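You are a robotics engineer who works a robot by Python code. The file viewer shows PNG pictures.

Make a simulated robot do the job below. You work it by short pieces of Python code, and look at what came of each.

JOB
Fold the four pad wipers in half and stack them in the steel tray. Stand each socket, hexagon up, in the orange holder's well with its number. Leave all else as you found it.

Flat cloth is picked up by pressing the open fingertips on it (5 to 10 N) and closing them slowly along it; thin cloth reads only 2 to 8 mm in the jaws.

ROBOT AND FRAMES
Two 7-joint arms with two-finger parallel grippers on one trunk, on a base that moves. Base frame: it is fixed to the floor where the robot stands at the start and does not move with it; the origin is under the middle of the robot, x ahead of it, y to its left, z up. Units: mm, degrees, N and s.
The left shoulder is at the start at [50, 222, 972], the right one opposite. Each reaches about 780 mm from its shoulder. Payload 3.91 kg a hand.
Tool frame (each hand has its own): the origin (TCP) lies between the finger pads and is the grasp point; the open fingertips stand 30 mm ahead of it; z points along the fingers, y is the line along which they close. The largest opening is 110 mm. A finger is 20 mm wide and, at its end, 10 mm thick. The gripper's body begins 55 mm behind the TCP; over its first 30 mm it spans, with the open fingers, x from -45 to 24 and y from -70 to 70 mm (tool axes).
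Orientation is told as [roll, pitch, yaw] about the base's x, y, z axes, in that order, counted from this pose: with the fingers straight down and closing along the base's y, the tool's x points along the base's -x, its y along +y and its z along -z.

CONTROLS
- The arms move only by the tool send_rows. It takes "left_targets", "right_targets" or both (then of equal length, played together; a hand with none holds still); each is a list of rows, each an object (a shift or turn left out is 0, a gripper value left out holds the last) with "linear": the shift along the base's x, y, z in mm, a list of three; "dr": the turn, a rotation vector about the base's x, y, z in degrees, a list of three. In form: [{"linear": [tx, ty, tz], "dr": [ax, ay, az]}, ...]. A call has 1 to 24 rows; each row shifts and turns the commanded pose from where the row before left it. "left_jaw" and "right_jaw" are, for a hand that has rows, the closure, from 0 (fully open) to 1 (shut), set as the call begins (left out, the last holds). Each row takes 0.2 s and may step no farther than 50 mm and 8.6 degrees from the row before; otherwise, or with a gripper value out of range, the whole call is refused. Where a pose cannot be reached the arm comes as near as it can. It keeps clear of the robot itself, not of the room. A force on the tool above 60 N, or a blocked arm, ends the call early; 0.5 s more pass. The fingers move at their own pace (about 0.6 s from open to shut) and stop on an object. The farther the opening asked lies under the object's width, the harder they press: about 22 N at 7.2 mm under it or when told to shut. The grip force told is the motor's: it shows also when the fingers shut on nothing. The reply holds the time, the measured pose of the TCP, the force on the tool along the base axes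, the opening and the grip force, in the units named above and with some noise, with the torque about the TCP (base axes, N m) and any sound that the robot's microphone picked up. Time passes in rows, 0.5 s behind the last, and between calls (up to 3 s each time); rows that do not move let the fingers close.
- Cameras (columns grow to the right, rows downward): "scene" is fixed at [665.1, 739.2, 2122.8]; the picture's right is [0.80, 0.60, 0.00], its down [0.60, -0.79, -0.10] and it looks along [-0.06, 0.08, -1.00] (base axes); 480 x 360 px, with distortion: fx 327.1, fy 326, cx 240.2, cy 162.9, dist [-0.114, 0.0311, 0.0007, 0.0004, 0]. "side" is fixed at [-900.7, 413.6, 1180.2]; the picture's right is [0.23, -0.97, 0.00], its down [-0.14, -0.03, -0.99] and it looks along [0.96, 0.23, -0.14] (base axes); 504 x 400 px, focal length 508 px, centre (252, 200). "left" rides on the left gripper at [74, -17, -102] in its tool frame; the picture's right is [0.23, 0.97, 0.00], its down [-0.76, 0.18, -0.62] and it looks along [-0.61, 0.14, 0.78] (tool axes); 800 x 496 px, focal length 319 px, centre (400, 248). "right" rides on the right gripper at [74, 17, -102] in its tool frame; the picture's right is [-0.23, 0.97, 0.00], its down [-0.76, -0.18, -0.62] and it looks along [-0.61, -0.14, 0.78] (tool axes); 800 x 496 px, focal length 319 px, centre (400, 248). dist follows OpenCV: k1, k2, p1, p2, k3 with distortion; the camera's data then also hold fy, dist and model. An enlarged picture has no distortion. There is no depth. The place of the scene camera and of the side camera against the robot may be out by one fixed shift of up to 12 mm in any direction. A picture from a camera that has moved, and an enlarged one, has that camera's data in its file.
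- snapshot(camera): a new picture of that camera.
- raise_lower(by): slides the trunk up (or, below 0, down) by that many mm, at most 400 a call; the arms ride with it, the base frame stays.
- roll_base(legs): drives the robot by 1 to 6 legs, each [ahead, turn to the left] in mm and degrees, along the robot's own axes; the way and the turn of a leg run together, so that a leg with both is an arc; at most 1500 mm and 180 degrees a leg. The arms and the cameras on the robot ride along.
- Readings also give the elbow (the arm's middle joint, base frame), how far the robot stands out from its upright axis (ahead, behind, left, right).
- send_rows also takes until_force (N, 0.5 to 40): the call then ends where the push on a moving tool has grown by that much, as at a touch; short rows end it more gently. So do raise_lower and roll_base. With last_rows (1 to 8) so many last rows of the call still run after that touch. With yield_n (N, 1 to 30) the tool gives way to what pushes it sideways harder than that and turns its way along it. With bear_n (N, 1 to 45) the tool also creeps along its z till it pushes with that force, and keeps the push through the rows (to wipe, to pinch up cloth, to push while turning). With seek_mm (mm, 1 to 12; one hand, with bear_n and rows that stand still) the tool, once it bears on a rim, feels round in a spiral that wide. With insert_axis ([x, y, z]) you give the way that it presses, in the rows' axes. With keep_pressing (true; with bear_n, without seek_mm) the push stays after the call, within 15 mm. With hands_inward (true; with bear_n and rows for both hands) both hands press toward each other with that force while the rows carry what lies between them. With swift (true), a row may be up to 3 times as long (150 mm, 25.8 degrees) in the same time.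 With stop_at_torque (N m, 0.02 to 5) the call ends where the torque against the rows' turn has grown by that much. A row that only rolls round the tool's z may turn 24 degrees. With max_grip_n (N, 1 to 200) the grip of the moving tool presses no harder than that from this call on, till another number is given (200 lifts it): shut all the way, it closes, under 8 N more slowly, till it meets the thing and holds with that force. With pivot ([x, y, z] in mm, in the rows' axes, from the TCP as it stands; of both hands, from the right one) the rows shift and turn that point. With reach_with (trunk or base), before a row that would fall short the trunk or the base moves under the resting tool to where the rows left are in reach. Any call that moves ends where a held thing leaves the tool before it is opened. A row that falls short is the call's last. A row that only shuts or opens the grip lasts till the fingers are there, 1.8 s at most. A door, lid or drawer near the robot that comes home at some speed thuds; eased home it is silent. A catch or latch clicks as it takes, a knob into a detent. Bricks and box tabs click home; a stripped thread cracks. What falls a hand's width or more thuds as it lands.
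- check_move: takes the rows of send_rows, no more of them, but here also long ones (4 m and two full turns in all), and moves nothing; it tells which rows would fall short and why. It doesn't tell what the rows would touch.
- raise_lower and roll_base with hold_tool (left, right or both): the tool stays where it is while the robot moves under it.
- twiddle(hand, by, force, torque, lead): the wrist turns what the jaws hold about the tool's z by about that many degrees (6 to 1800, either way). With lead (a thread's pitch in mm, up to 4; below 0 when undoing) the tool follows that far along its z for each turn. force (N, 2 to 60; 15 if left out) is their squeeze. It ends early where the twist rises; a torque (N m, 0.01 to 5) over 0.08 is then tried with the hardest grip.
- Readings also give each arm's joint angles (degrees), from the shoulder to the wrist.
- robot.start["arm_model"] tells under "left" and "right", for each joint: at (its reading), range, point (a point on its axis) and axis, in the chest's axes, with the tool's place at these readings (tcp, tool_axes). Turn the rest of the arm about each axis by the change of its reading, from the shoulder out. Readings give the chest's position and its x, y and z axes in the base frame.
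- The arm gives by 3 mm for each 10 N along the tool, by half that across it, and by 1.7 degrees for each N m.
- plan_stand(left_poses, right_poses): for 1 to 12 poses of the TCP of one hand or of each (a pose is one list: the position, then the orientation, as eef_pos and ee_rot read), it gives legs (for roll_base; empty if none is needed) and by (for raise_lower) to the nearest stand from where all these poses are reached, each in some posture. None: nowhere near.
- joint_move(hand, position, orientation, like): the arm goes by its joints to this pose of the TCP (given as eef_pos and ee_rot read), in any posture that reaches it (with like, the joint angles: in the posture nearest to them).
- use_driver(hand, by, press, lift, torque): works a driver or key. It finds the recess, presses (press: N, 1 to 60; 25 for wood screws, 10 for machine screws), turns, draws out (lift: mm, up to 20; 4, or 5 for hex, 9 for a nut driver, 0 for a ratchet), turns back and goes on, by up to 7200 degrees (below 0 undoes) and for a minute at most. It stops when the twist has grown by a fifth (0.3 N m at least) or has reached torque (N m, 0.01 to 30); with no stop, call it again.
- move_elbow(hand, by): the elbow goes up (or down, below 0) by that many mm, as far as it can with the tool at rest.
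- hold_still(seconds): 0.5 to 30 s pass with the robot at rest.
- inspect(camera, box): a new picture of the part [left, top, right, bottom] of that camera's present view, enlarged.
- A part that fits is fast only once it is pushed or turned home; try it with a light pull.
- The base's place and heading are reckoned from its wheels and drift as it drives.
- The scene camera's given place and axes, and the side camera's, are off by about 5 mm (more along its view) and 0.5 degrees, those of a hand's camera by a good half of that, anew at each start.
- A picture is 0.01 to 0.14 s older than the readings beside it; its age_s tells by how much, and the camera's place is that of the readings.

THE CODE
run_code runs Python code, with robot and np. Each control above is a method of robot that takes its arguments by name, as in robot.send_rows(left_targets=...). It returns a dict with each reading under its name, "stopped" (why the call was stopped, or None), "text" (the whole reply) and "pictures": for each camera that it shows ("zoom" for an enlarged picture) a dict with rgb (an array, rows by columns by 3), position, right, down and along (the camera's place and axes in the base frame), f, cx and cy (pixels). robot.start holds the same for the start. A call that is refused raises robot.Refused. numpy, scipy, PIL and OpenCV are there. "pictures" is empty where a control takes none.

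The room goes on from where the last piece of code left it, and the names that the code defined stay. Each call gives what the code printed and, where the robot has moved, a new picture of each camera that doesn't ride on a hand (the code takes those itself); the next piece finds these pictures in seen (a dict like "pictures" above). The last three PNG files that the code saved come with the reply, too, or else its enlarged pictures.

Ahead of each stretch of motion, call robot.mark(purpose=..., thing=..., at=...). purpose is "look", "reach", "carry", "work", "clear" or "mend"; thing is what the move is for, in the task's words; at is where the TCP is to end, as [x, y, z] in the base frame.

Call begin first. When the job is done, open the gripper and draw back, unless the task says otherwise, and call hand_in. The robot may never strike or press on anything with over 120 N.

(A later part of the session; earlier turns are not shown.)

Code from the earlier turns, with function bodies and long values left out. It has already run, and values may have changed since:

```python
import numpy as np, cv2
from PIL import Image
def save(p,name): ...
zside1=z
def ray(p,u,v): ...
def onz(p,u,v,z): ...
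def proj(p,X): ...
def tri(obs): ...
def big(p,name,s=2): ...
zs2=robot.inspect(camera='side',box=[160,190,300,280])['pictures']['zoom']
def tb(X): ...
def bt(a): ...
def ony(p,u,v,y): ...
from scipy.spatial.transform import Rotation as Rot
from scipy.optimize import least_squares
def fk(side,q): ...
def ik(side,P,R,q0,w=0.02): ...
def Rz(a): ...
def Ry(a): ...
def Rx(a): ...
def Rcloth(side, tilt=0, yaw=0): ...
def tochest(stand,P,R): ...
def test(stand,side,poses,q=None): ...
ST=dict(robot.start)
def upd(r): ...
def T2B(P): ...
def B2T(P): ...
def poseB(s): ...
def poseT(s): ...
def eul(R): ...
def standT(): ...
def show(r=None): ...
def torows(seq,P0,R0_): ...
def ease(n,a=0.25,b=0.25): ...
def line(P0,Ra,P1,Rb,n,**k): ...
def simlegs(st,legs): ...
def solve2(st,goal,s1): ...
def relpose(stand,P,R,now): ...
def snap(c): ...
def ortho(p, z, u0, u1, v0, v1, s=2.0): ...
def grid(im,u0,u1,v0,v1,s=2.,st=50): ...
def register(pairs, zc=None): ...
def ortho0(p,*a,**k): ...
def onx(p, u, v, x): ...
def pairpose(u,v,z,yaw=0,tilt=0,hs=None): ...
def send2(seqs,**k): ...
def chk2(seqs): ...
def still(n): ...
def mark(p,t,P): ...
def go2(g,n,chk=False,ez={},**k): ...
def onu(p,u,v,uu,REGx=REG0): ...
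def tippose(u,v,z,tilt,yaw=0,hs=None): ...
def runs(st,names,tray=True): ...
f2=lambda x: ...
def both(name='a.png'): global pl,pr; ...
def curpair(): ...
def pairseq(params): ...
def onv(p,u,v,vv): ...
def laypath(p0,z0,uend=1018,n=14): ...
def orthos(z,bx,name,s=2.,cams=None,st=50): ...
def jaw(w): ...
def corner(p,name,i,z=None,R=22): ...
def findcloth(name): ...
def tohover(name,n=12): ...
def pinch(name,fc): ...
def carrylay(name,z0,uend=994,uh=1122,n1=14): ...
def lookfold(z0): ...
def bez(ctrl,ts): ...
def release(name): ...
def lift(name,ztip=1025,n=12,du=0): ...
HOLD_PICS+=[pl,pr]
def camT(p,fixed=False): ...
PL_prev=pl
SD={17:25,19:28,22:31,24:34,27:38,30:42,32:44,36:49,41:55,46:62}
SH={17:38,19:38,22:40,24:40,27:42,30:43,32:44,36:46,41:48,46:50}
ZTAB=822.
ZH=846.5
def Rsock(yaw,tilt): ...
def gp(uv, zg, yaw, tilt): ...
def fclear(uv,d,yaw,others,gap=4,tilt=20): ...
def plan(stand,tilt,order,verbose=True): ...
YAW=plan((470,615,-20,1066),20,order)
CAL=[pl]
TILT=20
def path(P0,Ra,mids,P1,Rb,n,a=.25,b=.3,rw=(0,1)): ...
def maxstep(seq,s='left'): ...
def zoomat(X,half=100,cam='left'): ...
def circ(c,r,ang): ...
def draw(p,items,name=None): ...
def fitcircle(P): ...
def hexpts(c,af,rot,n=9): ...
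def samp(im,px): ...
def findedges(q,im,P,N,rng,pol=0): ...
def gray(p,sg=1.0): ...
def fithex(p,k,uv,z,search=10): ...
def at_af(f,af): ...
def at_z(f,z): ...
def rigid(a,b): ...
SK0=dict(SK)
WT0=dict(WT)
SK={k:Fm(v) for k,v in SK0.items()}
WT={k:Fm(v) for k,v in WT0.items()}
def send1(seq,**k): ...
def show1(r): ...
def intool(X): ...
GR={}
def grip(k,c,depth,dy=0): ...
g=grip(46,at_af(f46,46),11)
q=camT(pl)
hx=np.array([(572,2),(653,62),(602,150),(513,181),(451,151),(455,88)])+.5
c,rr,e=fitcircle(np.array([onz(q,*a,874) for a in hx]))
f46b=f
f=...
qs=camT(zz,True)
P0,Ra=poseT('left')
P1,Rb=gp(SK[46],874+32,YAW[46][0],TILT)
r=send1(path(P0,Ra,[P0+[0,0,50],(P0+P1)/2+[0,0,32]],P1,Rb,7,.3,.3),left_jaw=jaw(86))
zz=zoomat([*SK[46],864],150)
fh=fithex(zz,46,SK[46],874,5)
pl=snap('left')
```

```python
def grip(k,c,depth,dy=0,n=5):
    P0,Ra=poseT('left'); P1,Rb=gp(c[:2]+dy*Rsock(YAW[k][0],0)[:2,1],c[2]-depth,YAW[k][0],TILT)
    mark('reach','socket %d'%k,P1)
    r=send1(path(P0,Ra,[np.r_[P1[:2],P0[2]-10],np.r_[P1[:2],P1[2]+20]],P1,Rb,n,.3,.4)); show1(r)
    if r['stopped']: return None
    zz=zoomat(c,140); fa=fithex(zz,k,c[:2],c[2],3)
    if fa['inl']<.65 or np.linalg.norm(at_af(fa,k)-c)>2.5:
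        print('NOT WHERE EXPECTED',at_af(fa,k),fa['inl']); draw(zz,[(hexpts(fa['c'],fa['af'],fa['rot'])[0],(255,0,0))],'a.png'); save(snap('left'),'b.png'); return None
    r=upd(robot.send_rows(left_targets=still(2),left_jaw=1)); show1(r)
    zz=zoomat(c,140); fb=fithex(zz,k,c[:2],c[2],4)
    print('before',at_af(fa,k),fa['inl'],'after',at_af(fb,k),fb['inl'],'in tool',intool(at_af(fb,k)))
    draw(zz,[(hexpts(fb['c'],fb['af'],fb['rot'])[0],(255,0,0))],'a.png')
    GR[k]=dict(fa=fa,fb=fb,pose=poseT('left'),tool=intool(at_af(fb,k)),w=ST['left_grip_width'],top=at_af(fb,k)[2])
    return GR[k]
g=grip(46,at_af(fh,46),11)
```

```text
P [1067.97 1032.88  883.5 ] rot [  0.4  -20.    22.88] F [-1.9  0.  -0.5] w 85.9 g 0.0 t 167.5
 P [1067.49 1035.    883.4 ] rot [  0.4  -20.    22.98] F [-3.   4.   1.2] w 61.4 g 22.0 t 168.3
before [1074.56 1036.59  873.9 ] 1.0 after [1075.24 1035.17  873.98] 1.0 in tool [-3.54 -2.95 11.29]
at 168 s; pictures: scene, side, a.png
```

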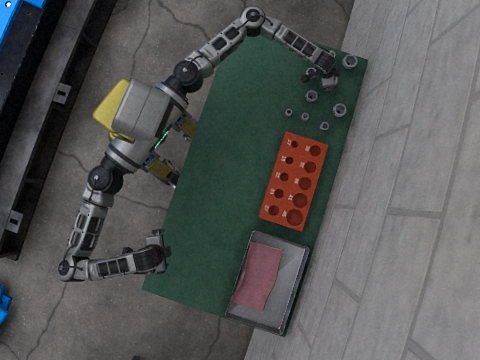

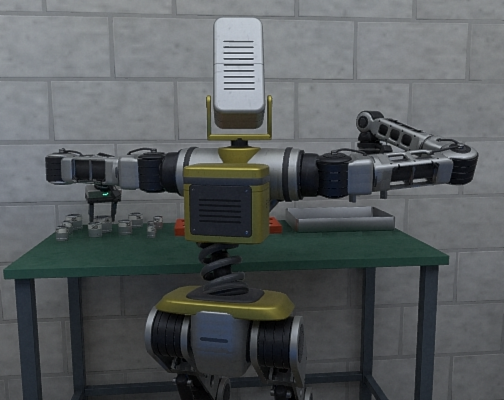

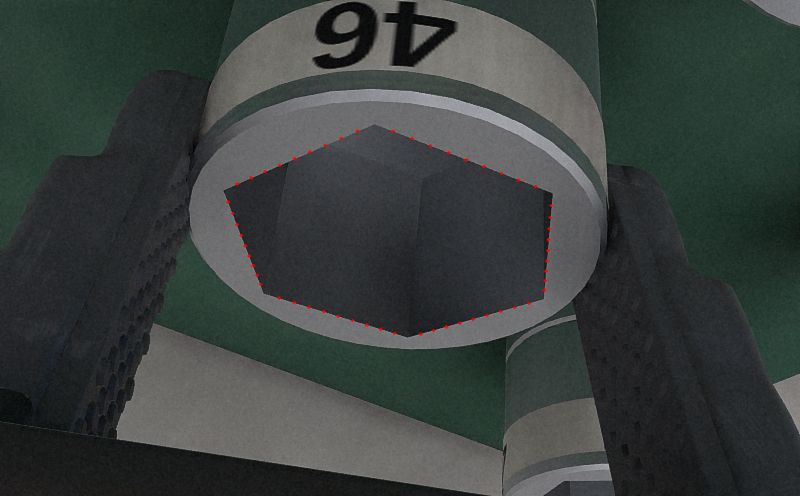

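```python
DY=2.95
def carry(k,gap=12,n=None,up=66):
    G=GR[k]; P0,Ra=poseT('left'); Rb=Rsock(YAW[k][1],TILT)
    top=np.array([*WT[k],ZH+gap+(G['top']-ZTAB)]); tl=G['tool']
    P1=top-Rb@tl
    zc=P0[2]+up+14
    d=np.linalg.norm((P1-P0)[:2])
    pts=[P0,np.r_[P0[:2],zc-10],np.r_[P0[:2],zc+8],np.r_[P0[:2]*.7+P1[:2]*.3,zc],np.r_[P0[:2]*.25+P1[:2]*.75,zc],np.r_[P1[:2],zc],P1]
    n=n or int(min(24,np.ceil((d+110)/27)))
    seq=path(P0,Ra,pts[1:-1],P1,Rb,n,.3,.3,rw=(.08,.92))
    low=[(round(float(np.linalg.norm((p-P0)[:2]))),round(float(p[2]-P0[2]))) for p,_ in seq]; print(low,maxstep(seq))
    c=chk2({'left':seq})
    if 'every row' not in c: print(c); return None
    mark('carry','socket %d'%k,P1-[0,0,gap+19])
    r=send1(seq); show1(r); return r
r=carry(46)
pl=snap('left'); save(pl,'a.png'); CAL.append(pl)
```

```text
[(0, 5), (0, 13), (1, 26), (6, 43), (23, 58), (49, 67), (82, 73), (118, 76), (155, 78), (191, 79), (228, 79), (264, 79), (301, 79), (337, 78), (374, 77), (410, 75), (447, 73), (480, 69), (507, 66), (530, 61), (546, 55), (557, 48), (561, 42), (562, 36)] (np.float64(36.56172989773265), np.float64(4.00772098683488))
 P [1092.29  471.41  920.3 ] rot [ -0.3  -20.1  -33.92] F [-1.2  0.5 -7.5] w 61.6 g 22.0 t 174.1
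at 174 s; pictures: scene, side, a.png
```

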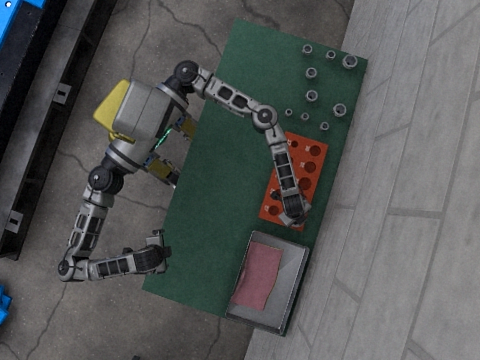

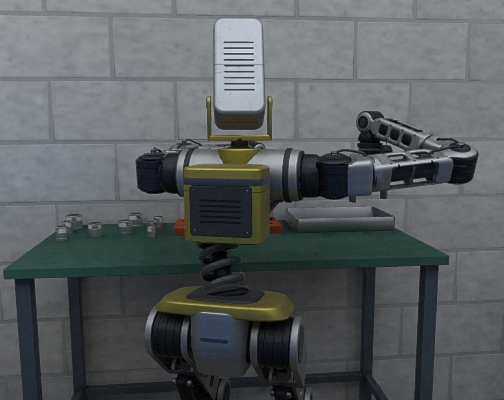

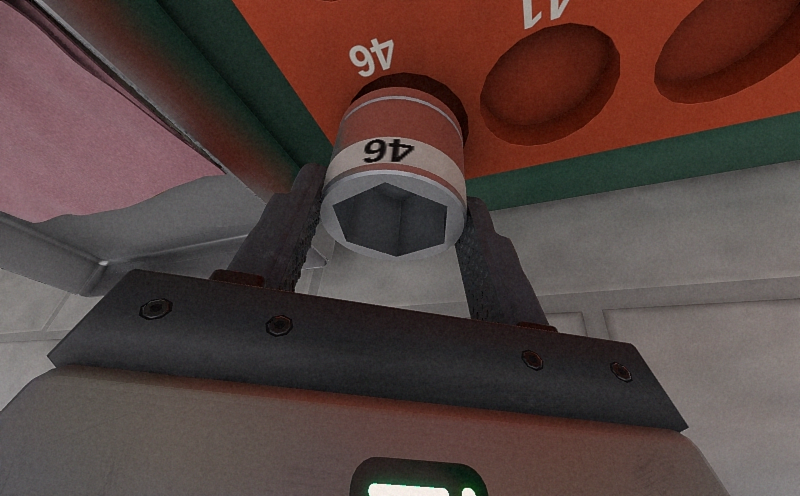

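```python
WD={46:65,41:58,36:52,32:47,30:44.5,27:41,24:37,22:34,19:31,17:28}
def fitwell(p,uv,d,z,free=True,amask=None,rngs=(4,1.5,.8),q=None):
    q=q or camT(p); rgb=cv2.GaussianBlur(np.asarray(p['rgb']).astype(np.float32),(0,0),1.0); im=np.ascontiguousarray(rgb[...,0])
    x=np.array([uv[0],uv[1],d/2.]); a=np.linspace(0,2*np.pi,120,endpoint=False)
    if amask is not None:
        dc=np.arctan2(*(q['position'][:2]-uv)[::-1]); a=a[np.cos(a-dc)>np.cos(np.radians(amask))]
    N=np.c_[np.cos(a),np.sin(a),0*a]
    for rng in rngs:
        P=np.array([x[0],x[1],z])+N*x[2]; E,w,ok=findedges(q,im,P,N,rng,pol=1)
        co=samp(rgb,proj(q,E+N*1.0)[:,None,:])[:,0]; ci=samp(rgb,proj(q,E-N*1.0)[:,None,:])[:,0]
        ok&=(co[:,0]>1.9*co[:,1])&(ci[:,0]>1.9*ci[:,1])&(co[:,0]>1.1*ci[:,0])
        if ok.sum()<10: return None
        if free: sol=least_squares(lambda y:np.linalg.norm(E[ok,:2]-y[:2],axis=1)-y[2],x,loss='cauchy',f_scale=.15); x=sol.x
        else: sol=least_squares(lambda y:np.linalg.norm(E[ok,:2]-y,axis=1)-x[2],x[:2],loss='cauchy',f_scale=.15); x[:2]=sol.x
    return dict(c=np.array([x[0],x[1],z]),d=2*x[2],n=int(ok.sum()),res=float(np.median(np.abs(sol.fun))),E=E[ok],cam=q['position'])
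for nm,p in (('arrive',CAL[0]),('hover',pl)):
    for k in (46,41,36,27,24):
        f=fitwell(p,WT[k],WD[k],ZH)
        if f: print(nm,k,f['c'],'d %.2f'%f['d'],f['n'],'%.2f'%f['res'],WT[k])
zz=zoomat([*WT[46],ZH+30],170); ft=fithex(zz,46,WT[46],GR[46]['top']+36.5,5); print('held',at_af(ft,46),ft['inl'],intool(at_af(ft,46)),GR[46]['tool'])
zw=zoomat([WT[46][0]-10,WT[46][1]+35,ZH],200)
items=[]
for k in (46,41):
    f=fitwell(zw,WT[k],WD[k],ZH); print('zoom',k,f['c'],f['d'],f['n'],f['res']); items.append((f['E'],(0,255,0)))
draw(zw,items,'a.png'); draw(zz,[(hexpts(ft['c'],ft['af'],ft['rot'])[0],(255,0,0))],'b.png')
```

```text
arrive 46 [1097.78  468.6   846.5 ] d 65.49 120 0.14 [1097.13  466.81]
arrive 41 [1097.92  537.62  846.5 ] d 58.86 54 0.10 [1098.37  534.9 ]
arrive 27 [1011.68  468.69  846.5 ] d 41.33 120 0.09 [1012.24  468.18]
arrive 24 [1011.86  537.88  846.5 ] d 37.34 48 0.06 [1013.08  536.48]
hover 46 [1100.18  465.41  846.5 ] d 66.11 54 0.13 [1097.13  466.81]
hover 41 [1100.04  534.98  846.5 ] d 59.32 120 0.11 [1098.37  534.9 ]
hover 36 [1100.24  604.07  846.5 ] d 52.48 66 0.09 [1099.2   602.89]
held [1096.17  465.1   911.68] 0.6296296296296297 [-3.37 -3.01 10.43] [-3.54 -2.95 11.29]
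zoom 46 [1100.09  465.44  846.5 ] 65.9952596818473 54 0.094606172837981
zoom 41 [1100.    534.98  846.5 ] 59.25204305296839 120 0.08828400149014115
at 174 s; pictures: a.png, b.png
```

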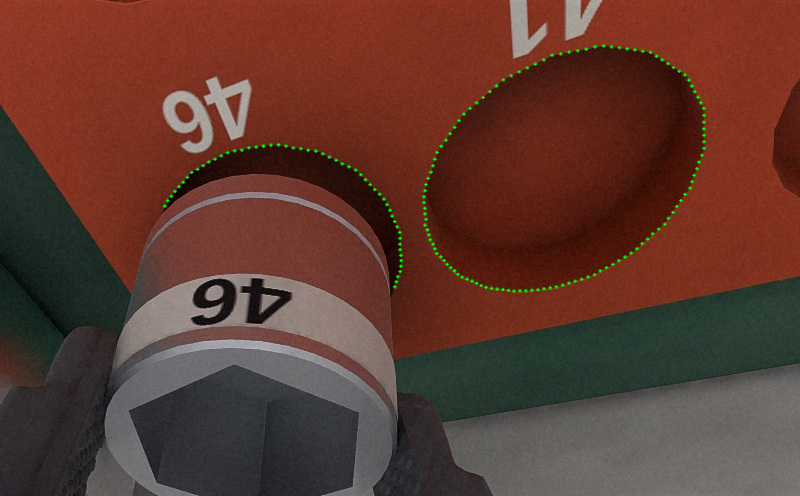

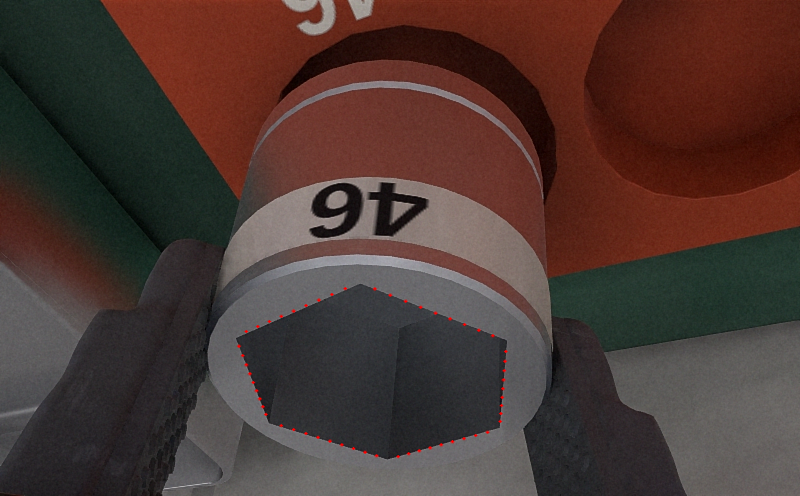

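```python
for a,b in [((105,353),(106,406)),((876,336),(876,387))]:
    print('side',onu(zs2,a[0]/2,a[1]/2,962)[2]-onu(zs2,b[0]/2,b[1]/2,962)[2])
print('sock46 side',onu(zside1,232,122,1134)[2]-onu(zside1,232,179,1103)[2])
obs=[]
pics=[(HOLD_PICS[0],0,WT0),(HOLD_PICS[2],0,WT0),(PL_prev,1,WT0),(CAL[0],2,WT),(pl,2,WT)]
for i,(p,sid,W) in enumerate(pics):
    q=camT(p)
    for k in WD:
        f=fitwell(p,np.array(W[k])+([1,3] if sid==0 else [2,1] if sid==1 else [0,0]),WD[k],847.5)
        if f and f['n']>=45 and f['res']<.3 and abs(f['d']-WD[k])<2:
            obs.append((i,sid,k,proj(q,f['E']),q)); print(i,k,f['c'],'%.2f'%f['d'],f['n'],'%.2f'%f['res'],'camz %.0f'%q['position'][2])
idx={k:(i%5,i//5) for i,k in enumerate([17,19,22,24,27,30,32,36,41,46])}
def resid(x,ret=False):
    rv=x[:3]; z=x[3]; pit,row=x[4:6]; D=dict(zip(idx,x[6:16])); out=[]
    for i,sid,k,px,q in obs:
        M=np.c_[q['right'],q['down'],q['along']]@Rot.from_rotvec(np.radians(rv+x[31+3*i:34+3*i])).as_matrix()
        d=np.c_[(px[:,0]-q['cx'])/q['f'],(px[:,1]-q['cy'])/q['f'],np.ones(len(px))]@M.T
        o=q['position']+[0,0,x[46+i]]; E=o+d*((z-o[2])/d[:,2])[:,None]
        t=x[16+3*i:19+3*i]; c=Rz(t[2])[:2,:2]@[idx[k][1]*row,-(idx[k][0]-2)*pit]+[1012+t[0],605+t[1]]
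        out.append((np.linalg.norm(E[:,:2]-c,axis=1)-D[k]/2)/.15/np.sqrt(len(px)/12))
    return np.r_[np.concatenate(out),rv/.3,x[31:46]/.05,x[46:51]/.5,(x[6:16]-[WD[k] for k in idx])/3]
x0=np.r_[0,0,0,847.5,68.5,85.5,[WD[k] for k in idx],np.zeros(35)]
sol=least_squares(resid,x0,loss='soft_l1'); x=sol.x; cov=np.linalg.inv(sol.jac.T@sol.jac)
print('rot',x[:3],'z',x[3],'+-',np.sqrt(cov[3,3]),'pitch',x[4:6],'D',dict(zip(idx,x[6:16].round(2).tolist())),'poses',x[16:31].reshape(5,3),'dz',x[46:51],'rms',np.sqrt(np.mean(sol.fun**2)))
```

```text
side 25.008584660632778
side 24.523071977502582
sock46 side 52.08820393457859
0 36 [1097.1  605.6  847.5] 52.06 110 0.29 camz 1035
0 32 [1097.01  674.16  847.5 ] 47.03 112 0.27 camz 1035
0 30 [1096.65  742.32  847.5 ] 44.34 111 0.25 camz 1035
0 22 [1012.13  605.59  847.5 ] 34.45 114 0.16 camz 1035
0 19 [1011.9   674.17  847.5 ] 30.69 116 0.15 camz 1035
0 17 [1011.7   742.59  847.5 ] 28.16 114 0.18 camz 1035
1 36 [1097.27  608.38  847.5 ] 52.08 97 0.26 camz 1158
1 32 [1097.33  677.03  847.5 ] 46.96 111 0.26 camz 1158
1 30 [1097.45  745.81  847.5 ] 44.61 111 0.19 camz 1158
1 24 [1011.95  539.08  847.5 ] 36.77 49 0.27 camz 1158
1 22 [1012.07  607.97  847.5 ] 34.15 110 0.28 camz 1158
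1 19 [1011.91  676.74  847.5 ] 30.57 113 0.26 camz 1158
1 17 [1011.92  745.72  847.5 ] 28.07 111 0.20 camz 1158
2 46 [1099.33  467.59  847.5 ] 65.14 120 0.18 camz 1158
2 41 [1099.77  536.5   847.5 ] 58.80 109 0.13 camz 1158
2 36 [1100.32  605.36  847.5 ] 52.35 45 0.15 camz 1158
2 24 [1013.77  537.06  847.5 ] 37.39 120 0.15 camz 1158
2 22 [1014.15  606.07  847.5 ] 34.69 120 0.12 camz 1158
3 46 [1097.03  468.9   847.5 ] 65.12 120 0.12 camz 1045
3 41 [1097.23  537.6   847.5 ] 58.55 54 0.11 camz 1045
3 27 [1011.43  469.02  847.5 ] 41.12 120 0.09 camz 1045
3 24 [1011.56  537.9   847.5 ] 37.24 48 0.08 camz 1045
4 46 [1099.15  465.91  847.5 ] 65.14 54 0.13 camz 992
4 41 [1099.31  534.86  847.5 ] 58.88 120 0.11 camz 992
4 36 [1099.54  603.43  847.5 ] 52.04 66 0.10 camz 992
rot [-0.04  0.18  0.2 ] z 870.3339874166313 +- 6.972199059346541 pitch [61.04 76.14] D {17: 25.03, 19: 27.25, 22: 30.57, 24: 32.96, 27: 36.45, 30: 39.71, 32: 41.99, 36: 46.45, 41: 52.15, 46: 57.84} poses [[-21.91   1.94  -0.04]
 [-27.15  36.93  -0.07]
 [ 11.28   0.98  -0.45]
 [ -6.36  -6.57  -0.19]
 [ -0.08 -10.41  -0.19]] dz [  1.41 -13.61 -13.03   0.03   6.01] rms 0.9902752936034817
at 174 s; pictures: none, as the robot has not moved
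```

```python
ZH=847.5; ZTAB=822.3
WD={46:65.15,41:58.75,36:52.1,32:47.0,30:44.45,27:41.1,24:37.2,22:34.5,19:30.65,17:28.1}
def hextilt(p,f,k):
    q=camT(p); im=gray(p); c=at_af(f,k); x=np.r_[c,f['rot'],0,0]
    def model(y):
        P,N=hexpts([0,0,0],k,y[3],11); M=Rot.from_rotvec([y[4],y[5],0]).as_matrix(); return P@M.T+y[:3],N@M.T,M[:,2]
    for rng in (1.2,.7,.5):
        P,N,nz=model(x); E,w,ok=findedges(q,im,P,N,rng); d=E-q['position']
        def fr(y):
            P,N,nz=model(y); t=((y[:3]-q['position'])@nz)/(d@nz); return (((q['position']+d*t[:,None]-P)*N).sum(1))[ok]
        sol=least_squares(fr,x,loss='cauchy',f_scale=.08); x=sol.x
    return x[:3],np.degrees(x[4:6]),np.mean(np.abs(sol.fun)<.15),model(x)[2]
print('first',hextilt(fh['p'],fh,46)); print('grip',hextilt(GR[46]['fb']['p'],GR[46]['fb'],46)); print('now',hextilt(zz,ft,46))
def fitfoot(p,c,d,amask=65,rngs=(3,1.2,.7),free=False):
    q=camT(p); im=gray(p); x=np.array([c[0],c[1],d/2]); dc=np.arctan2(*(q['position'][:2]-c[:2])[::-1]); a=dc+np.radians(np.linspace(-amask,amask,60)); N=np.c_[np.cos(a),np.sin(a),0*a]
    for rng in rngs:
        E,w,ok=findedges(q,im,np.array([x[0],x[1],c[2]])+N*x[2],N,rng,pol=-1)
        sol=least_squares(lambda y:np.linalg.norm(E[ok,:2]-y[:2],axis=1)-(y[2] if free else d/2),x,loss='cauchy',f_scale=.15); x=sol.x
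    return x,np.median(np.abs(sol.fun)),E[ok]
for zb in (858.5,860,861.5):
    x,e,E=fitfoot(zz,np.array([1096,465,zb]),62.6,55,(2.,1.,.7),True); print(zb,x,e)
draw(zz,[(E,(0,255,0))],'a.png')
print(fitwell(zw,WT[46],WD[46],ZH,False)['c'],fitwell(zw,WT[41],WD[41],ZH,False)['c'])
```

```text
first (array([1074.43, 1036.18,  874.21]), array([-0.33, -0.01]), np.float64(1.0), array([-0.  ,  0.01,  1.  ]))
grip (array([1075.11, 1035.1 ,  874.1 ]), array([-0.18, -0.  ]), np.float64(1.0), array([-0.,  0.,  1.]))
now (array([1096.62,  465.  ,  911.41]), array([-0.81,  0.26]), np.float64(1.0), array([0.  , 0.01, 1.  ]))
858.5 [1098.03  463.6    32.14] 0.032986662184665505
860 [1096.86  464.2    31.75] 0.02966218622413308
861.5 [1095.72  464.8    31.38] 0.029110352890651114
[1099.21  465.95  847.5 ] [1099.31  534.86  847.5 ]
at 174 s; pictures: a.png
```

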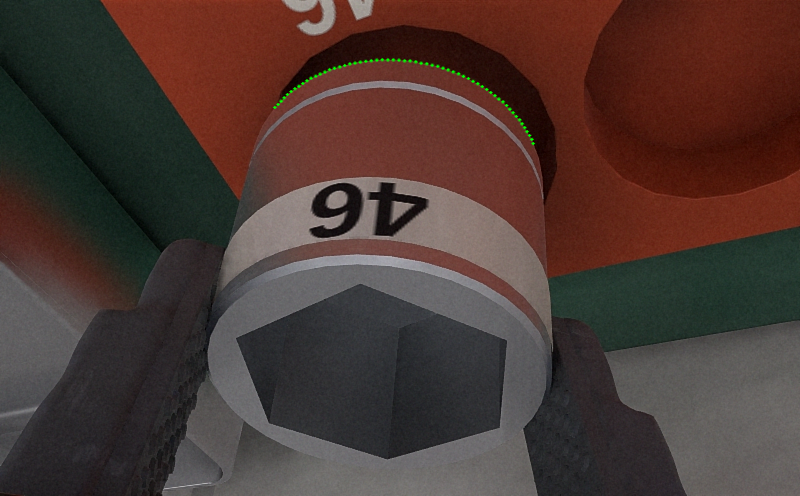

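```python
def insert(k,top,nz,well,floor=825.,uf=7):
    H=GR[k]['top']-ZTAB; bot=top-H*nz; P0,Ra=poseT('left')
    rv=np.cross(nz,[0,0,1.]); dR=Rot.from_rotvec(rv).as_matrix()
    tb_=np.array([well[0],well[1],bot[2]]); dP=tb_-bot+(dR-np.eye(3))@(P0-bot)
    print('bottom',bot,'shift',tb_-bot,'tilt fix',np.degrees(rv))
    g0=bot[2]-ZH; seq=[]
    for s,dz in ((.5,.15*g0),(1,.4*g0),(1,.7*g0)):
        seq.append((P0+dP*s-[0,0,dz],Rot.from_rotvec(rv*s).as_matrix()@Ra))
    zs_=np.linspace(.7*g0,bot[2]-floor,7)[1:]
    seq+=[(P0+dP-[0,0,dz],dR@Ra) for dz in zs_]
    r=send1(seq,until_force=uf); show1(r)
    zz=zoomat([well[0],well[1],ZH+22],150); f=fithex(zz,k,np.array(well[:2]),top[2]+poseT('left')[0][2]-P0[2],4); t=hextilt(zz,f,k)
    print('top now',t[0],'tilt',t[1],'inl',t[2],'bottom z %.1f'%(t[0][2]-H)); save(zz,'a.png')
    return t[0][2]-H
t=hextilt(zz,ft,46)
zb=insert(46,t[0],t[3]+[0,-0.003,0],np.array([1099.2,465.95]))
```

```text
bottom [1096.39  464.42  859.74] shift [2.81 1.53 0.  ] tilt fix [ 0.64 -0.26  0.  ]
STOP stopped in row 9 (left hand): the force on the tool changed by as much as was asked; the commanded pose now lies on the row's line, as far along as the tool got P [1095.45  472.11  891.4 ] rot [  0.3  -19.9  -34.12] F [-2.4  1.  -3.3] w 61.4 g 22.1 t 176.6
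  | stopped in row 9 (left hand): the force on the tool changed by as much as was asked; the commanded pose now lies on the row's line, as far along as the tool got
top now [1099.74  465.72  882.47] tilt [-0.24  0.18] inl 1.0 bottom z 830.8
at 177 s; pictures: scene, side, a.png
```

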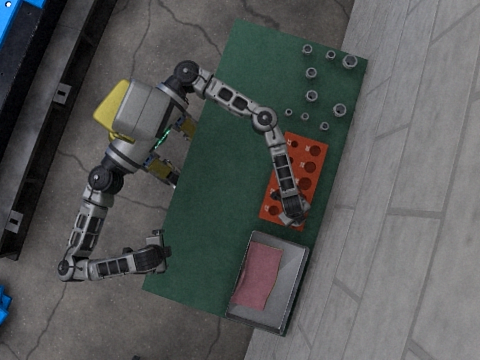

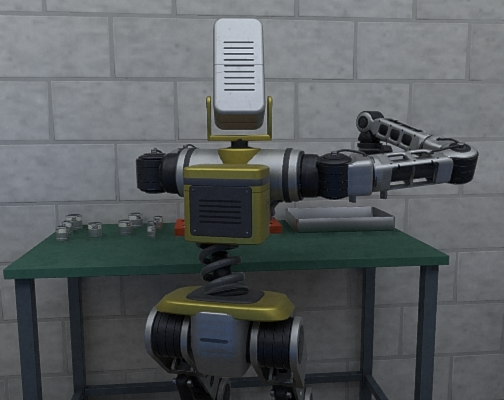

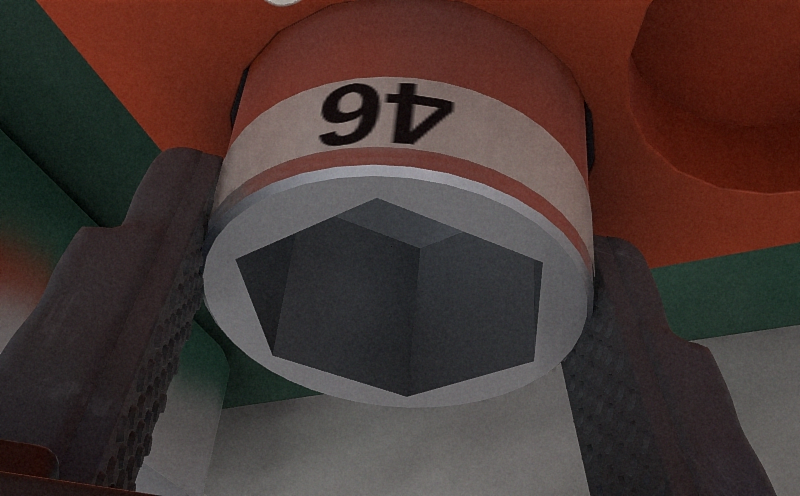

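```python
ZFL=830.6
SD.update({k:round(WD[k]-1.9,1) for k in WD})
for k in idx: WT[k]=np.array([1099.25,465.95])+Rz(-0.12)[:2,:2]@[-(1-idx[k][1])*85.6,(4-idx[k][0])*68.8]
print(WT)
def tonext(prev,k,extra=16):
    P0,Ra=poseT('left'); c=np.array([*SK[k],ZTAB+SH[k]])
    P1,Rb=gp(c[:2]+DY*Rsock(YAW[k][0],0)[:2,1],c[2]+34,YAW[k][0],TILT); zc=950.
    d=np.linalg.norm((P1-P0)[:2]); n=int(min(23,np.ceil((d+90)/32)))
    mids=[np.r_[P0[:2],zc],np.r_[P0[:2],zc+12],np.r_[P0[:2]*.7+P1[:2]*.3,zc],np.r_[P0[:2]*.2+P1[:2]*.8,zc],np.r_[P1[:2],zc-8]]
    seq=[(P0,Ra)]+path(P0,Ra,mids,P1,Rb,n,.3,.25,rw=(.08,.95))
    print([(round(float(np.linalg.norm((p-P0)[:2]))),round(float(p[2]-P0[2]))) for p,_ in seq][:8],maxstep(seq))
    cc=chk2({'left':seq})
    if 'every row' not in cc: print(cc); return None
    mark('clear','socket %d'%prev,seq[4][0]) if False else None
    mark('reach','socket %d'%k,P1-[0,0,42])
    r=send1(seq,left_jaw=jaw(SD[k]+extra)); show1(r)
    if r['stopped']: return None
    return looksock(k)
def looksock(k):
    c=np.array([*SK[k],ZTAB+SH[k]])
    zz=zoomat(c-[0,0,10],140); f=fithex(zz,k,c[:2],c[2],7); cf=at_af(f,k); print('socket',k,cf,'af %.2f'%f['af'],'inl',f['inl'],'expected',c)
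    im=draw(zz,[(hexpts(f['c'],f['af'],f['rot'])[0],(255,0,0))]); Image.fromarray(np.vstack([im,snap('left')['rgb']]).astype(np.uint8)).save('b.png')
    if f['inl']<.7 or abs(cf[2]-c[2])>4: print('BAD FIT'); return None
    return cf
SK[41]=np.array([1135.4,1144.6]); SK[24]=np.array([1052.4,1148.])
```

```text
{17: array([1014.23,  741.33]), 19: array([1014.08,  672.53]), 22: array([1013.94,  603.73]), 24: array([1013.79,  534.93]), 27: array([1013.65,  466.13]), 30: array([1099.83,  741.15]), 32: array([1099.68,  672.35]), 36: array([1099.54,  603.55]), 41: array([1099.39,  534.75]), 46: array([1099.25,  465.95])}
at 177 s; pictures: none, as the robot has not moved
```

```python
SEAT={}
def letgo(k,w):
    P0,Ra=poseT('left'); P1=np.r_[P0[:2],max(P0[2]+40,930)]
    mark('clear','socket %d'%k,P1)
    seq=[(P0,Ra)]+line(P0,Ra,P1,Ra,4,a=.5,b=.1)
    r=send1(seq,left_jaw=jaw(w)); show1(r)
    top=ZFL+GR[k]['top']-ZTAB
    zz=zoomat([*WT[k],top-10],150); f=fithex(zz,k,WT[k],top,4); t=hextilt(zz,f,k); SEAT[k]=t
    print('seated',k,t[0],'tilt',t[1],'inl %.2f'%t[2],'bottom z %.1f'%(t[0][2]-(GR[k]['top']-ZTAB))); save(zz,'a.png')
    return not r['stopped']
def tonext(k,extra=16):
    P0,Ra=poseT('left'); c=np.array([*SK[k],ZTAB+SH[k]])
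    P1,Rb=gp(c[:2]+DY*Rsock(YAW[k][0],0)[:2,1],c[2]+34,YAW[k][0],TILT); zc=956.
    d=np.linalg.norm((P1-P0)[:2]); n=int(min(24,np.ceil((d+50)/33)))
    mids=[np.r_[P0[:2]*.95+P1[:2]*.05,zc],np.r_[P0[:2]*.5+P1[:2]*.5,zc],np.r_[P0[:2]*.05+P1[:2]*.95,zc]]
    seq=path(P0,Ra,mids,P1,Rb,n,.25,.3,rw=(.03,.95))
    print([(round(float(np.linalg.norm((p-P0)[:2]))),round(float(p[2]))) for p,_ in seq][:6],maxstep(seq))
    cc=chk2({'left':seq})
    if 'every row' not in cc: print(cc); return None
    mark('reach','socket %d'%k,P1-[0,0,42])
    r=send1(seq,left_jaw=jaw(SD[k]+extra)); show1(r)
    if r['stopped']: return None
    return looksock(k)
if letgo(46,SD[41]+16): cf=tonext(41)
```

```text
P [1094.9   471.79  931.3 ] rot [  0.3  -19.9  -34.12] F [-1.5  0.6  0. ] w 73.4 g 0.0 t 178.3
seated 46 [1099.47  465.49  882.59] tilt [-0.19  0.19] inl 0.98 bottom z 830.9
[(6, 934), (17, 937), (35, 941), (62, 944), (96, 947), (138, 949)] (np.float64(41.986399381548054), np.float64(4.519479665947184))
 P [1127.23 1143.03  925.2 ] rot [  0.1  -19.9   32.68] F [-1.4  0.7 -0.3] w 73.4 g 0.1 t 183.7
socket 41 [1135.53 1144.14  871.95] af 41.22 inl 1.0 expected [1135.4 1144.6  871.3]
at 184 s; pictures: scene, side, a.png, b.png
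```

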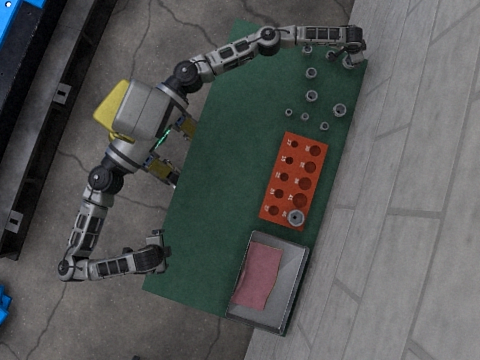

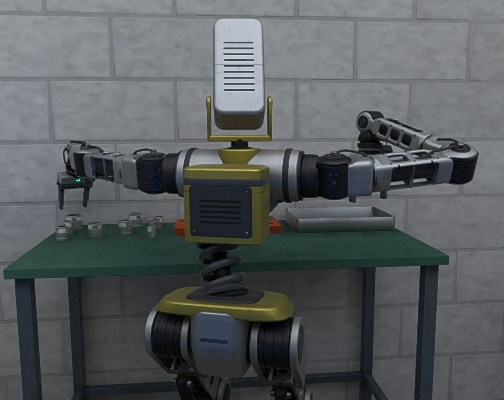

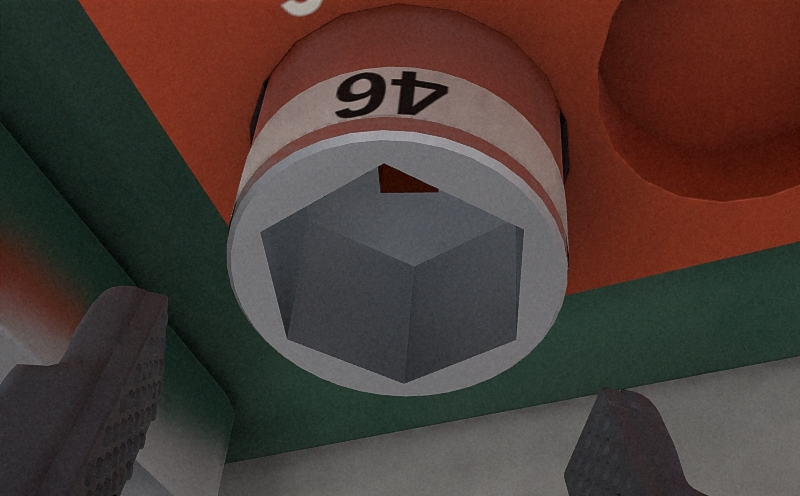

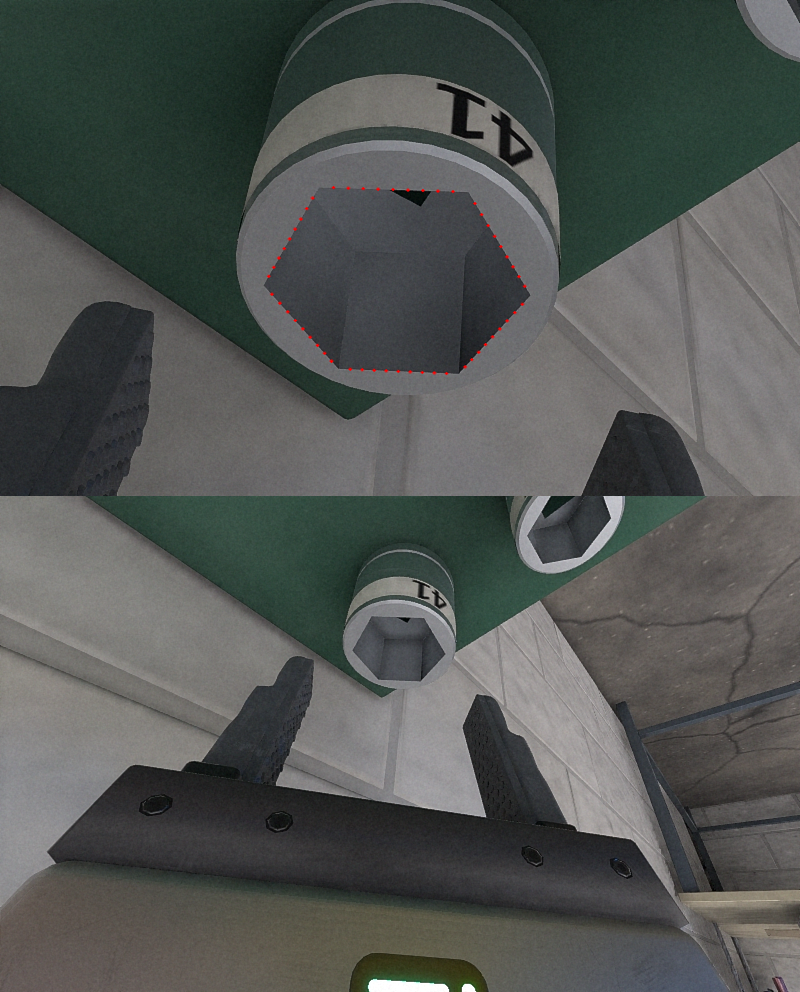

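```python
def align(k):
    G=GR[k]; P,R=poseT('left'); top=P+R@G['tool']
    zz=zoomat(top,130); f=fithex(zz,k,top[:2],top[2],3); t=hextilt(zz,f,k)
    zw=zoomat([*(WT[k]-Rsock(YAW[k][1],0)[:2,2]*0+Rz(YAW[k][1])[:2,:2]@[-WD[k]*.3,0]),ZH],110)
    w=fitwell(zw,WT[k],WD[k],ZH,False,amask=100); wf=fitwell(zw,w['c'][:2],WD[k],ZH,True,amask=100,rngs=(1.,.7))
    print('held',t[0],'tilt',t[1],'inl %.2f'%t[2],'pred',top,'| well',w['c'],w['n'],'%.2f'%w['res'],'free',wf['c'],'%.2f'%wf['d'],'pred',WT[k])
    a=draw(zw,[(w['E'],(0,255,0))]); b=draw(zz,[(hexpts(t[0],k,f['rot'])[0],(255,0,0))]); Image.fromarray(np.vstack([a,b])).save('c.png')
    ok=t[2]>.75 and w['n']>=25 and w['res']<.25 and np.linalg.norm(t[0]-top)<3 and np.linalg.norm(w['c'][:2]-WT[k])<4 and np.abs(t[1]).max()<2.5
    return (t[0],t[3],w['c'][:2]) if ok else None
def depth(k): return float(min(11,(SH[k]-17)-11-5))   # leaves 5 mm between fingertips and holder
g=grip(41,cf,depth(41),DY)
if g:
    r=carry(41); al=align(41)
```

```text
P [1128.13 1142.57  881.3 ] rot [  0.1  -19.9   33.18] F [-2.   0.  -0.2] w 73.4 g 0.1 t 185.0
 P [1127.87 1143.    881.4 ] rot [  0.1  -19.9   33.28] F [-2.9  0.3  0.1] w 55.3 g 21.8 t 185.8
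before [1135.76 1144.58  871.73] 1.0 after [1135.76 1144.48  871.72] 1.0 in tool [-3.67 -3.11 11.62]
[(0, 6), (0, 14), (1, 27), (8, 45), (27, 59), (55, 68), (90, 73), (129, 76), (167, 78), (206, 79), (245, 79), (284, 79), (322, 79), (361, 78), (400, 77), (439, 75), (477, 73), (512, 70), (542, 66), (565, 61), (583, 56), (595, 49), (600, 43), (601, 37)] (np.float64(38.77136008263705), np.float64(6.056294274927175))
 P [1097.67  541.69  917.9 ] rot [  0.2  -20.1  -53.12] F [-1.8  0.9 -6.5] w 55.4 g 22.1 t 191.2
held [1099.85  534.21  908.67] tilt [-0.24 -0.01] inl 0.98 pred [1099.68  533.88  908.24] | well [1098.62  535.77  847.5 ] 60 0.12 free [1098.81  535.53  847.5 ] 59.22 pred [1099.39  534.75]
at 191 s; pictures: scene, side, a.png, c.png
```

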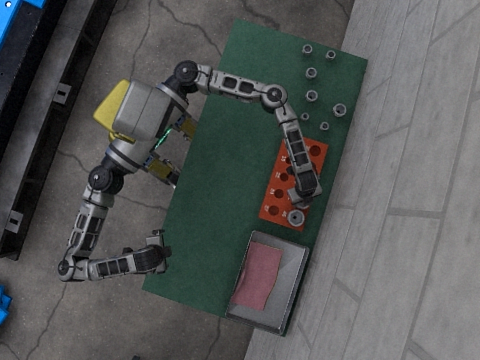

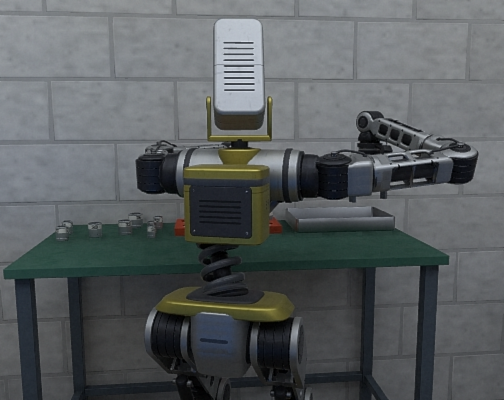

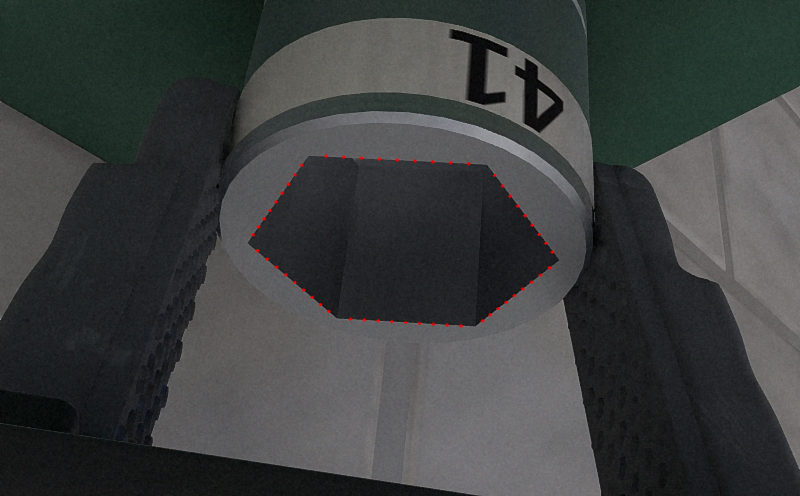

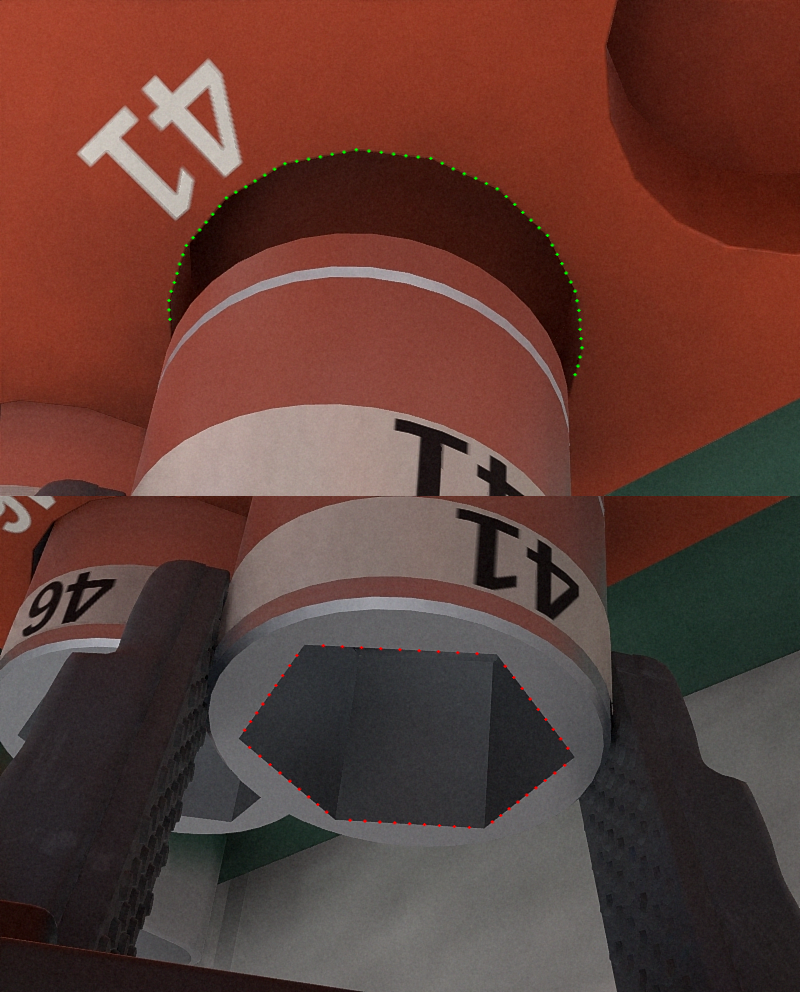

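```python
def place(k,al,nxt):
    zb=insert(k,*al,floor=826.5)
    if zb>ZFL+2.5: print('NOT SEATED'); return None
    if not letgo(k,min(SD[nxt]+16,SD[k]+12) if nxt else SD[k]+12): return None
    if nxt: return tonext(nxt)
SK[36]=np.array([1147.5,930.5])
cf=place(41,al,36)
```

```text
bottom [1099.86  534.01  859.26] shift [-1.23  1.77  0.  ] tilt fix [ 0.24  0.01 -0.  ]
STOP stopped in row 9 (left hand): the force on the tool changed by as much as was asked; the commanded pose now lies on the row's line, as far along as the tool got P [1096.68  543.57  889.4 ] rot [  0.2  -20.1  -53.12] F [-2.1  0.  -3.1] w 55.3 g 22.1 t 193.8
  | stopped in row 9 (left hand): the force on the tool changed by as much as was asked; the commanded pose now lies on the row's line, as far along as the tool got
top now [1098.87  535.92  880.25] tilt [-0.16  0.13] inl 0.9545454545454546 bottom z 830.8
 P [1096.58  544.14  930.3 ] rot [  0.1  -20.1  -53.02] F [-0.7  1.3  0.9] w 66.2 g 0.0 t 195.5
seated 41 [1098.86  535.89  880.31] tilt [-0.18  0.25] inl 1.00 bottom z 830.9
[(4, 934), (20, 940), (47, 945), (86, 949), (125, 951), (164, 952)] (np.float64(38.95215389434272), np.float64(7.012087215734375))
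 P [1139.29  931.69  923.1 ] rot [ -0.2  -19.8   13.08] F [-1.4 -0.2 -0.2] w 66.2 g 0.1 t 198.6
socket 36 [1148.33  929.53  870.1 ] af 36.23 inl 1.0 expected [1147.5  930.5  869.3]
at 199 s; pictures: scene, side, a.png, b.png
```

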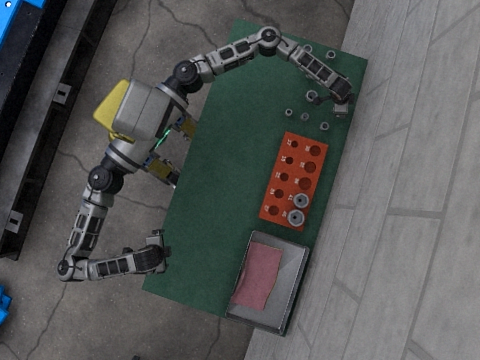

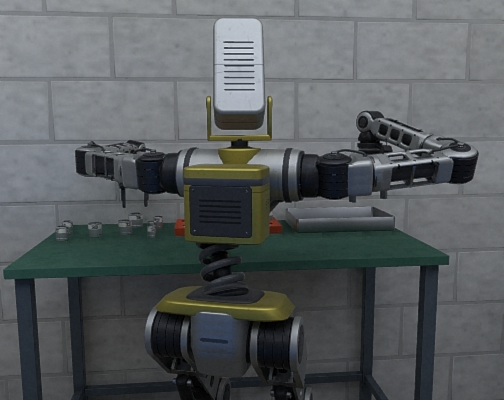

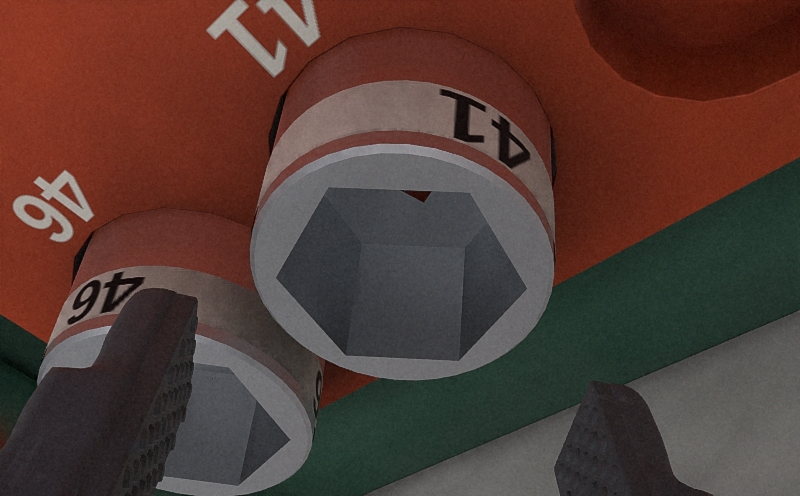

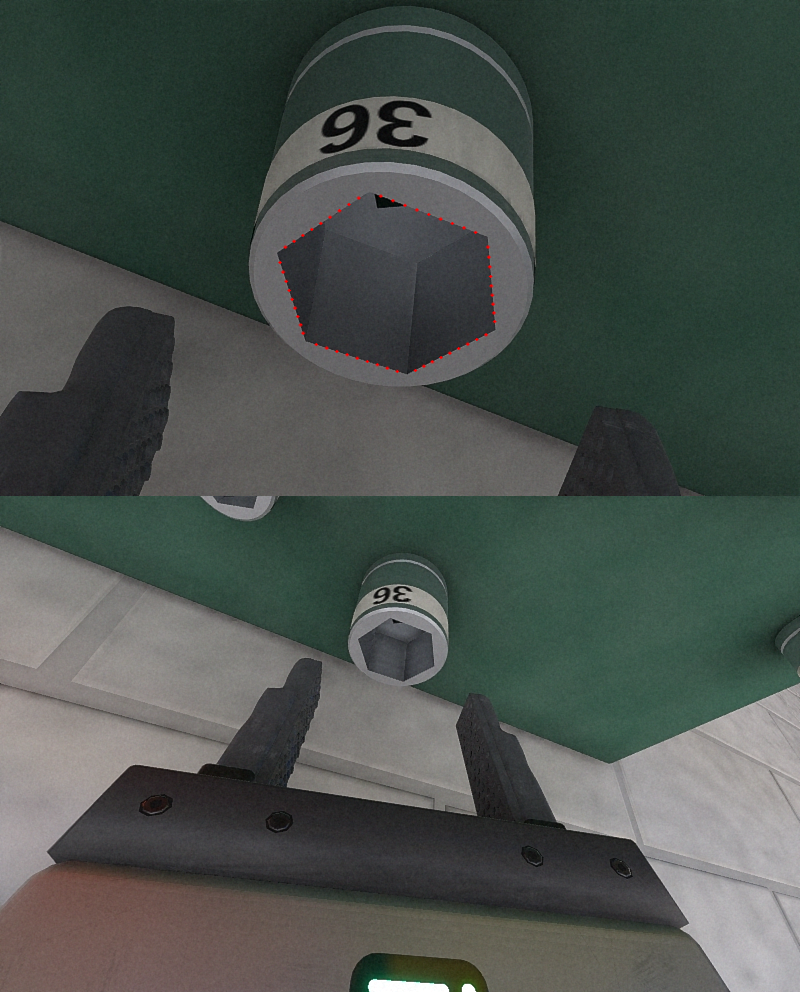

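```python
def cycle(k,cf,nxt):
    SH[k]=cf[2]-ZTAB
    if not grip(k,cf,depth(k),DY): return None
    if abs(ST['left_grip_width']-(SD[k]-1.6))>2.5: print('odd width'); return None
    r=carry(k)
    if r is None or r['stopped']: return None
    global al
    al=align(k)
    if al is None: print('ALIGN FAILED'); return None
    return place(k,al,nxt)
cf=cycle(36,cf,32)
```

```text
P [1140.49  930.9   879.9 ] rot [ -0.1  -19.8   12.98] F [-1.9  0.9 -0.5] w 66.2 g 0.0 t 199.9
 P [1140.42  930.72  879.7 ] rot [  0.4  -20.2   12.98] F [-4.3  2.1 -0.6] w 49.7 g 21.6 t 200.7
before [1148.63  929.58  869.78] 1.0 after [1148.55  929.59  869.9 ] 1.0 in tool [-3.81 -3.   11.82]
[(0, 5), (0, 14), (1, 30), (8, 51), (30, 68), (62, 75), (94, 78), (127, 79), (159, 79), (192, 78), (224, 76), (256, 73), (285, 68), (306, 60), (318, 51), (322, 42), (323, 37)] (np.float64(32.48422352163029), np.float64(5.961257215094269))
 P [1096.52  610.31  917.2 ] rot [ -0.4  -19.8  -46.82] F [-2.3  0.3 -3.8] w 49.7 g 22.0 t 204.6
held [1099.54  602.92  907.89] tilt [-0.31  0.96] inl 1.00 pred [1099.46  602.67  907.39] | well [1099.05  604.62  847.5 ] 62 0.15 free [1099.41  604.25  847.5 ] 52.95 pred [1099.54  603.55]
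bottom [1098.75  602.67  860.29] shift [0.3  1.96 0.  ] tilt fix [ 0.31 -0.96  0.  ]
 P [1096.68  612.39  887.8 ] rot [  0.7  -20.4  -47.62] F [-1.2  2.5  1.4] w 49.9 g 22.1 t 206.7
top now [1099.78  604.9   878.36] tilt [-0.03 -0.17] inl 1.0 bottom z 830.8
 P [1095.77  612.53  926.4 ] rot [  0.6  -20.2  -47.62] F [-1.2 -1.3 -0.5] w 60.7 g 0.0 t 209.2
seated 36 [1099.65  605.08  878.36] tilt [-0.19  0.25] inl 1.00 bottom z 830.8
[(4, 931), (20, 938), (48, 945), (86, 949), (124, 951), (162, 952)] (np.float64(38.13529848104975), np.float64(7.633088114804261))
 P [1015.22  953.24  921.4 ] rot [  0.   -20.2   19.28] F [-1.2  0.3 -1. ] w 60.7 g 0.1 t 212.5
socket 32 [1024.34  950.19  868.35] af 32.27 inl 1.0 expected [1023.52  952.47  867.3 ]
at 212 s; pictures: scene, side, c.png, a.png, b.png
```

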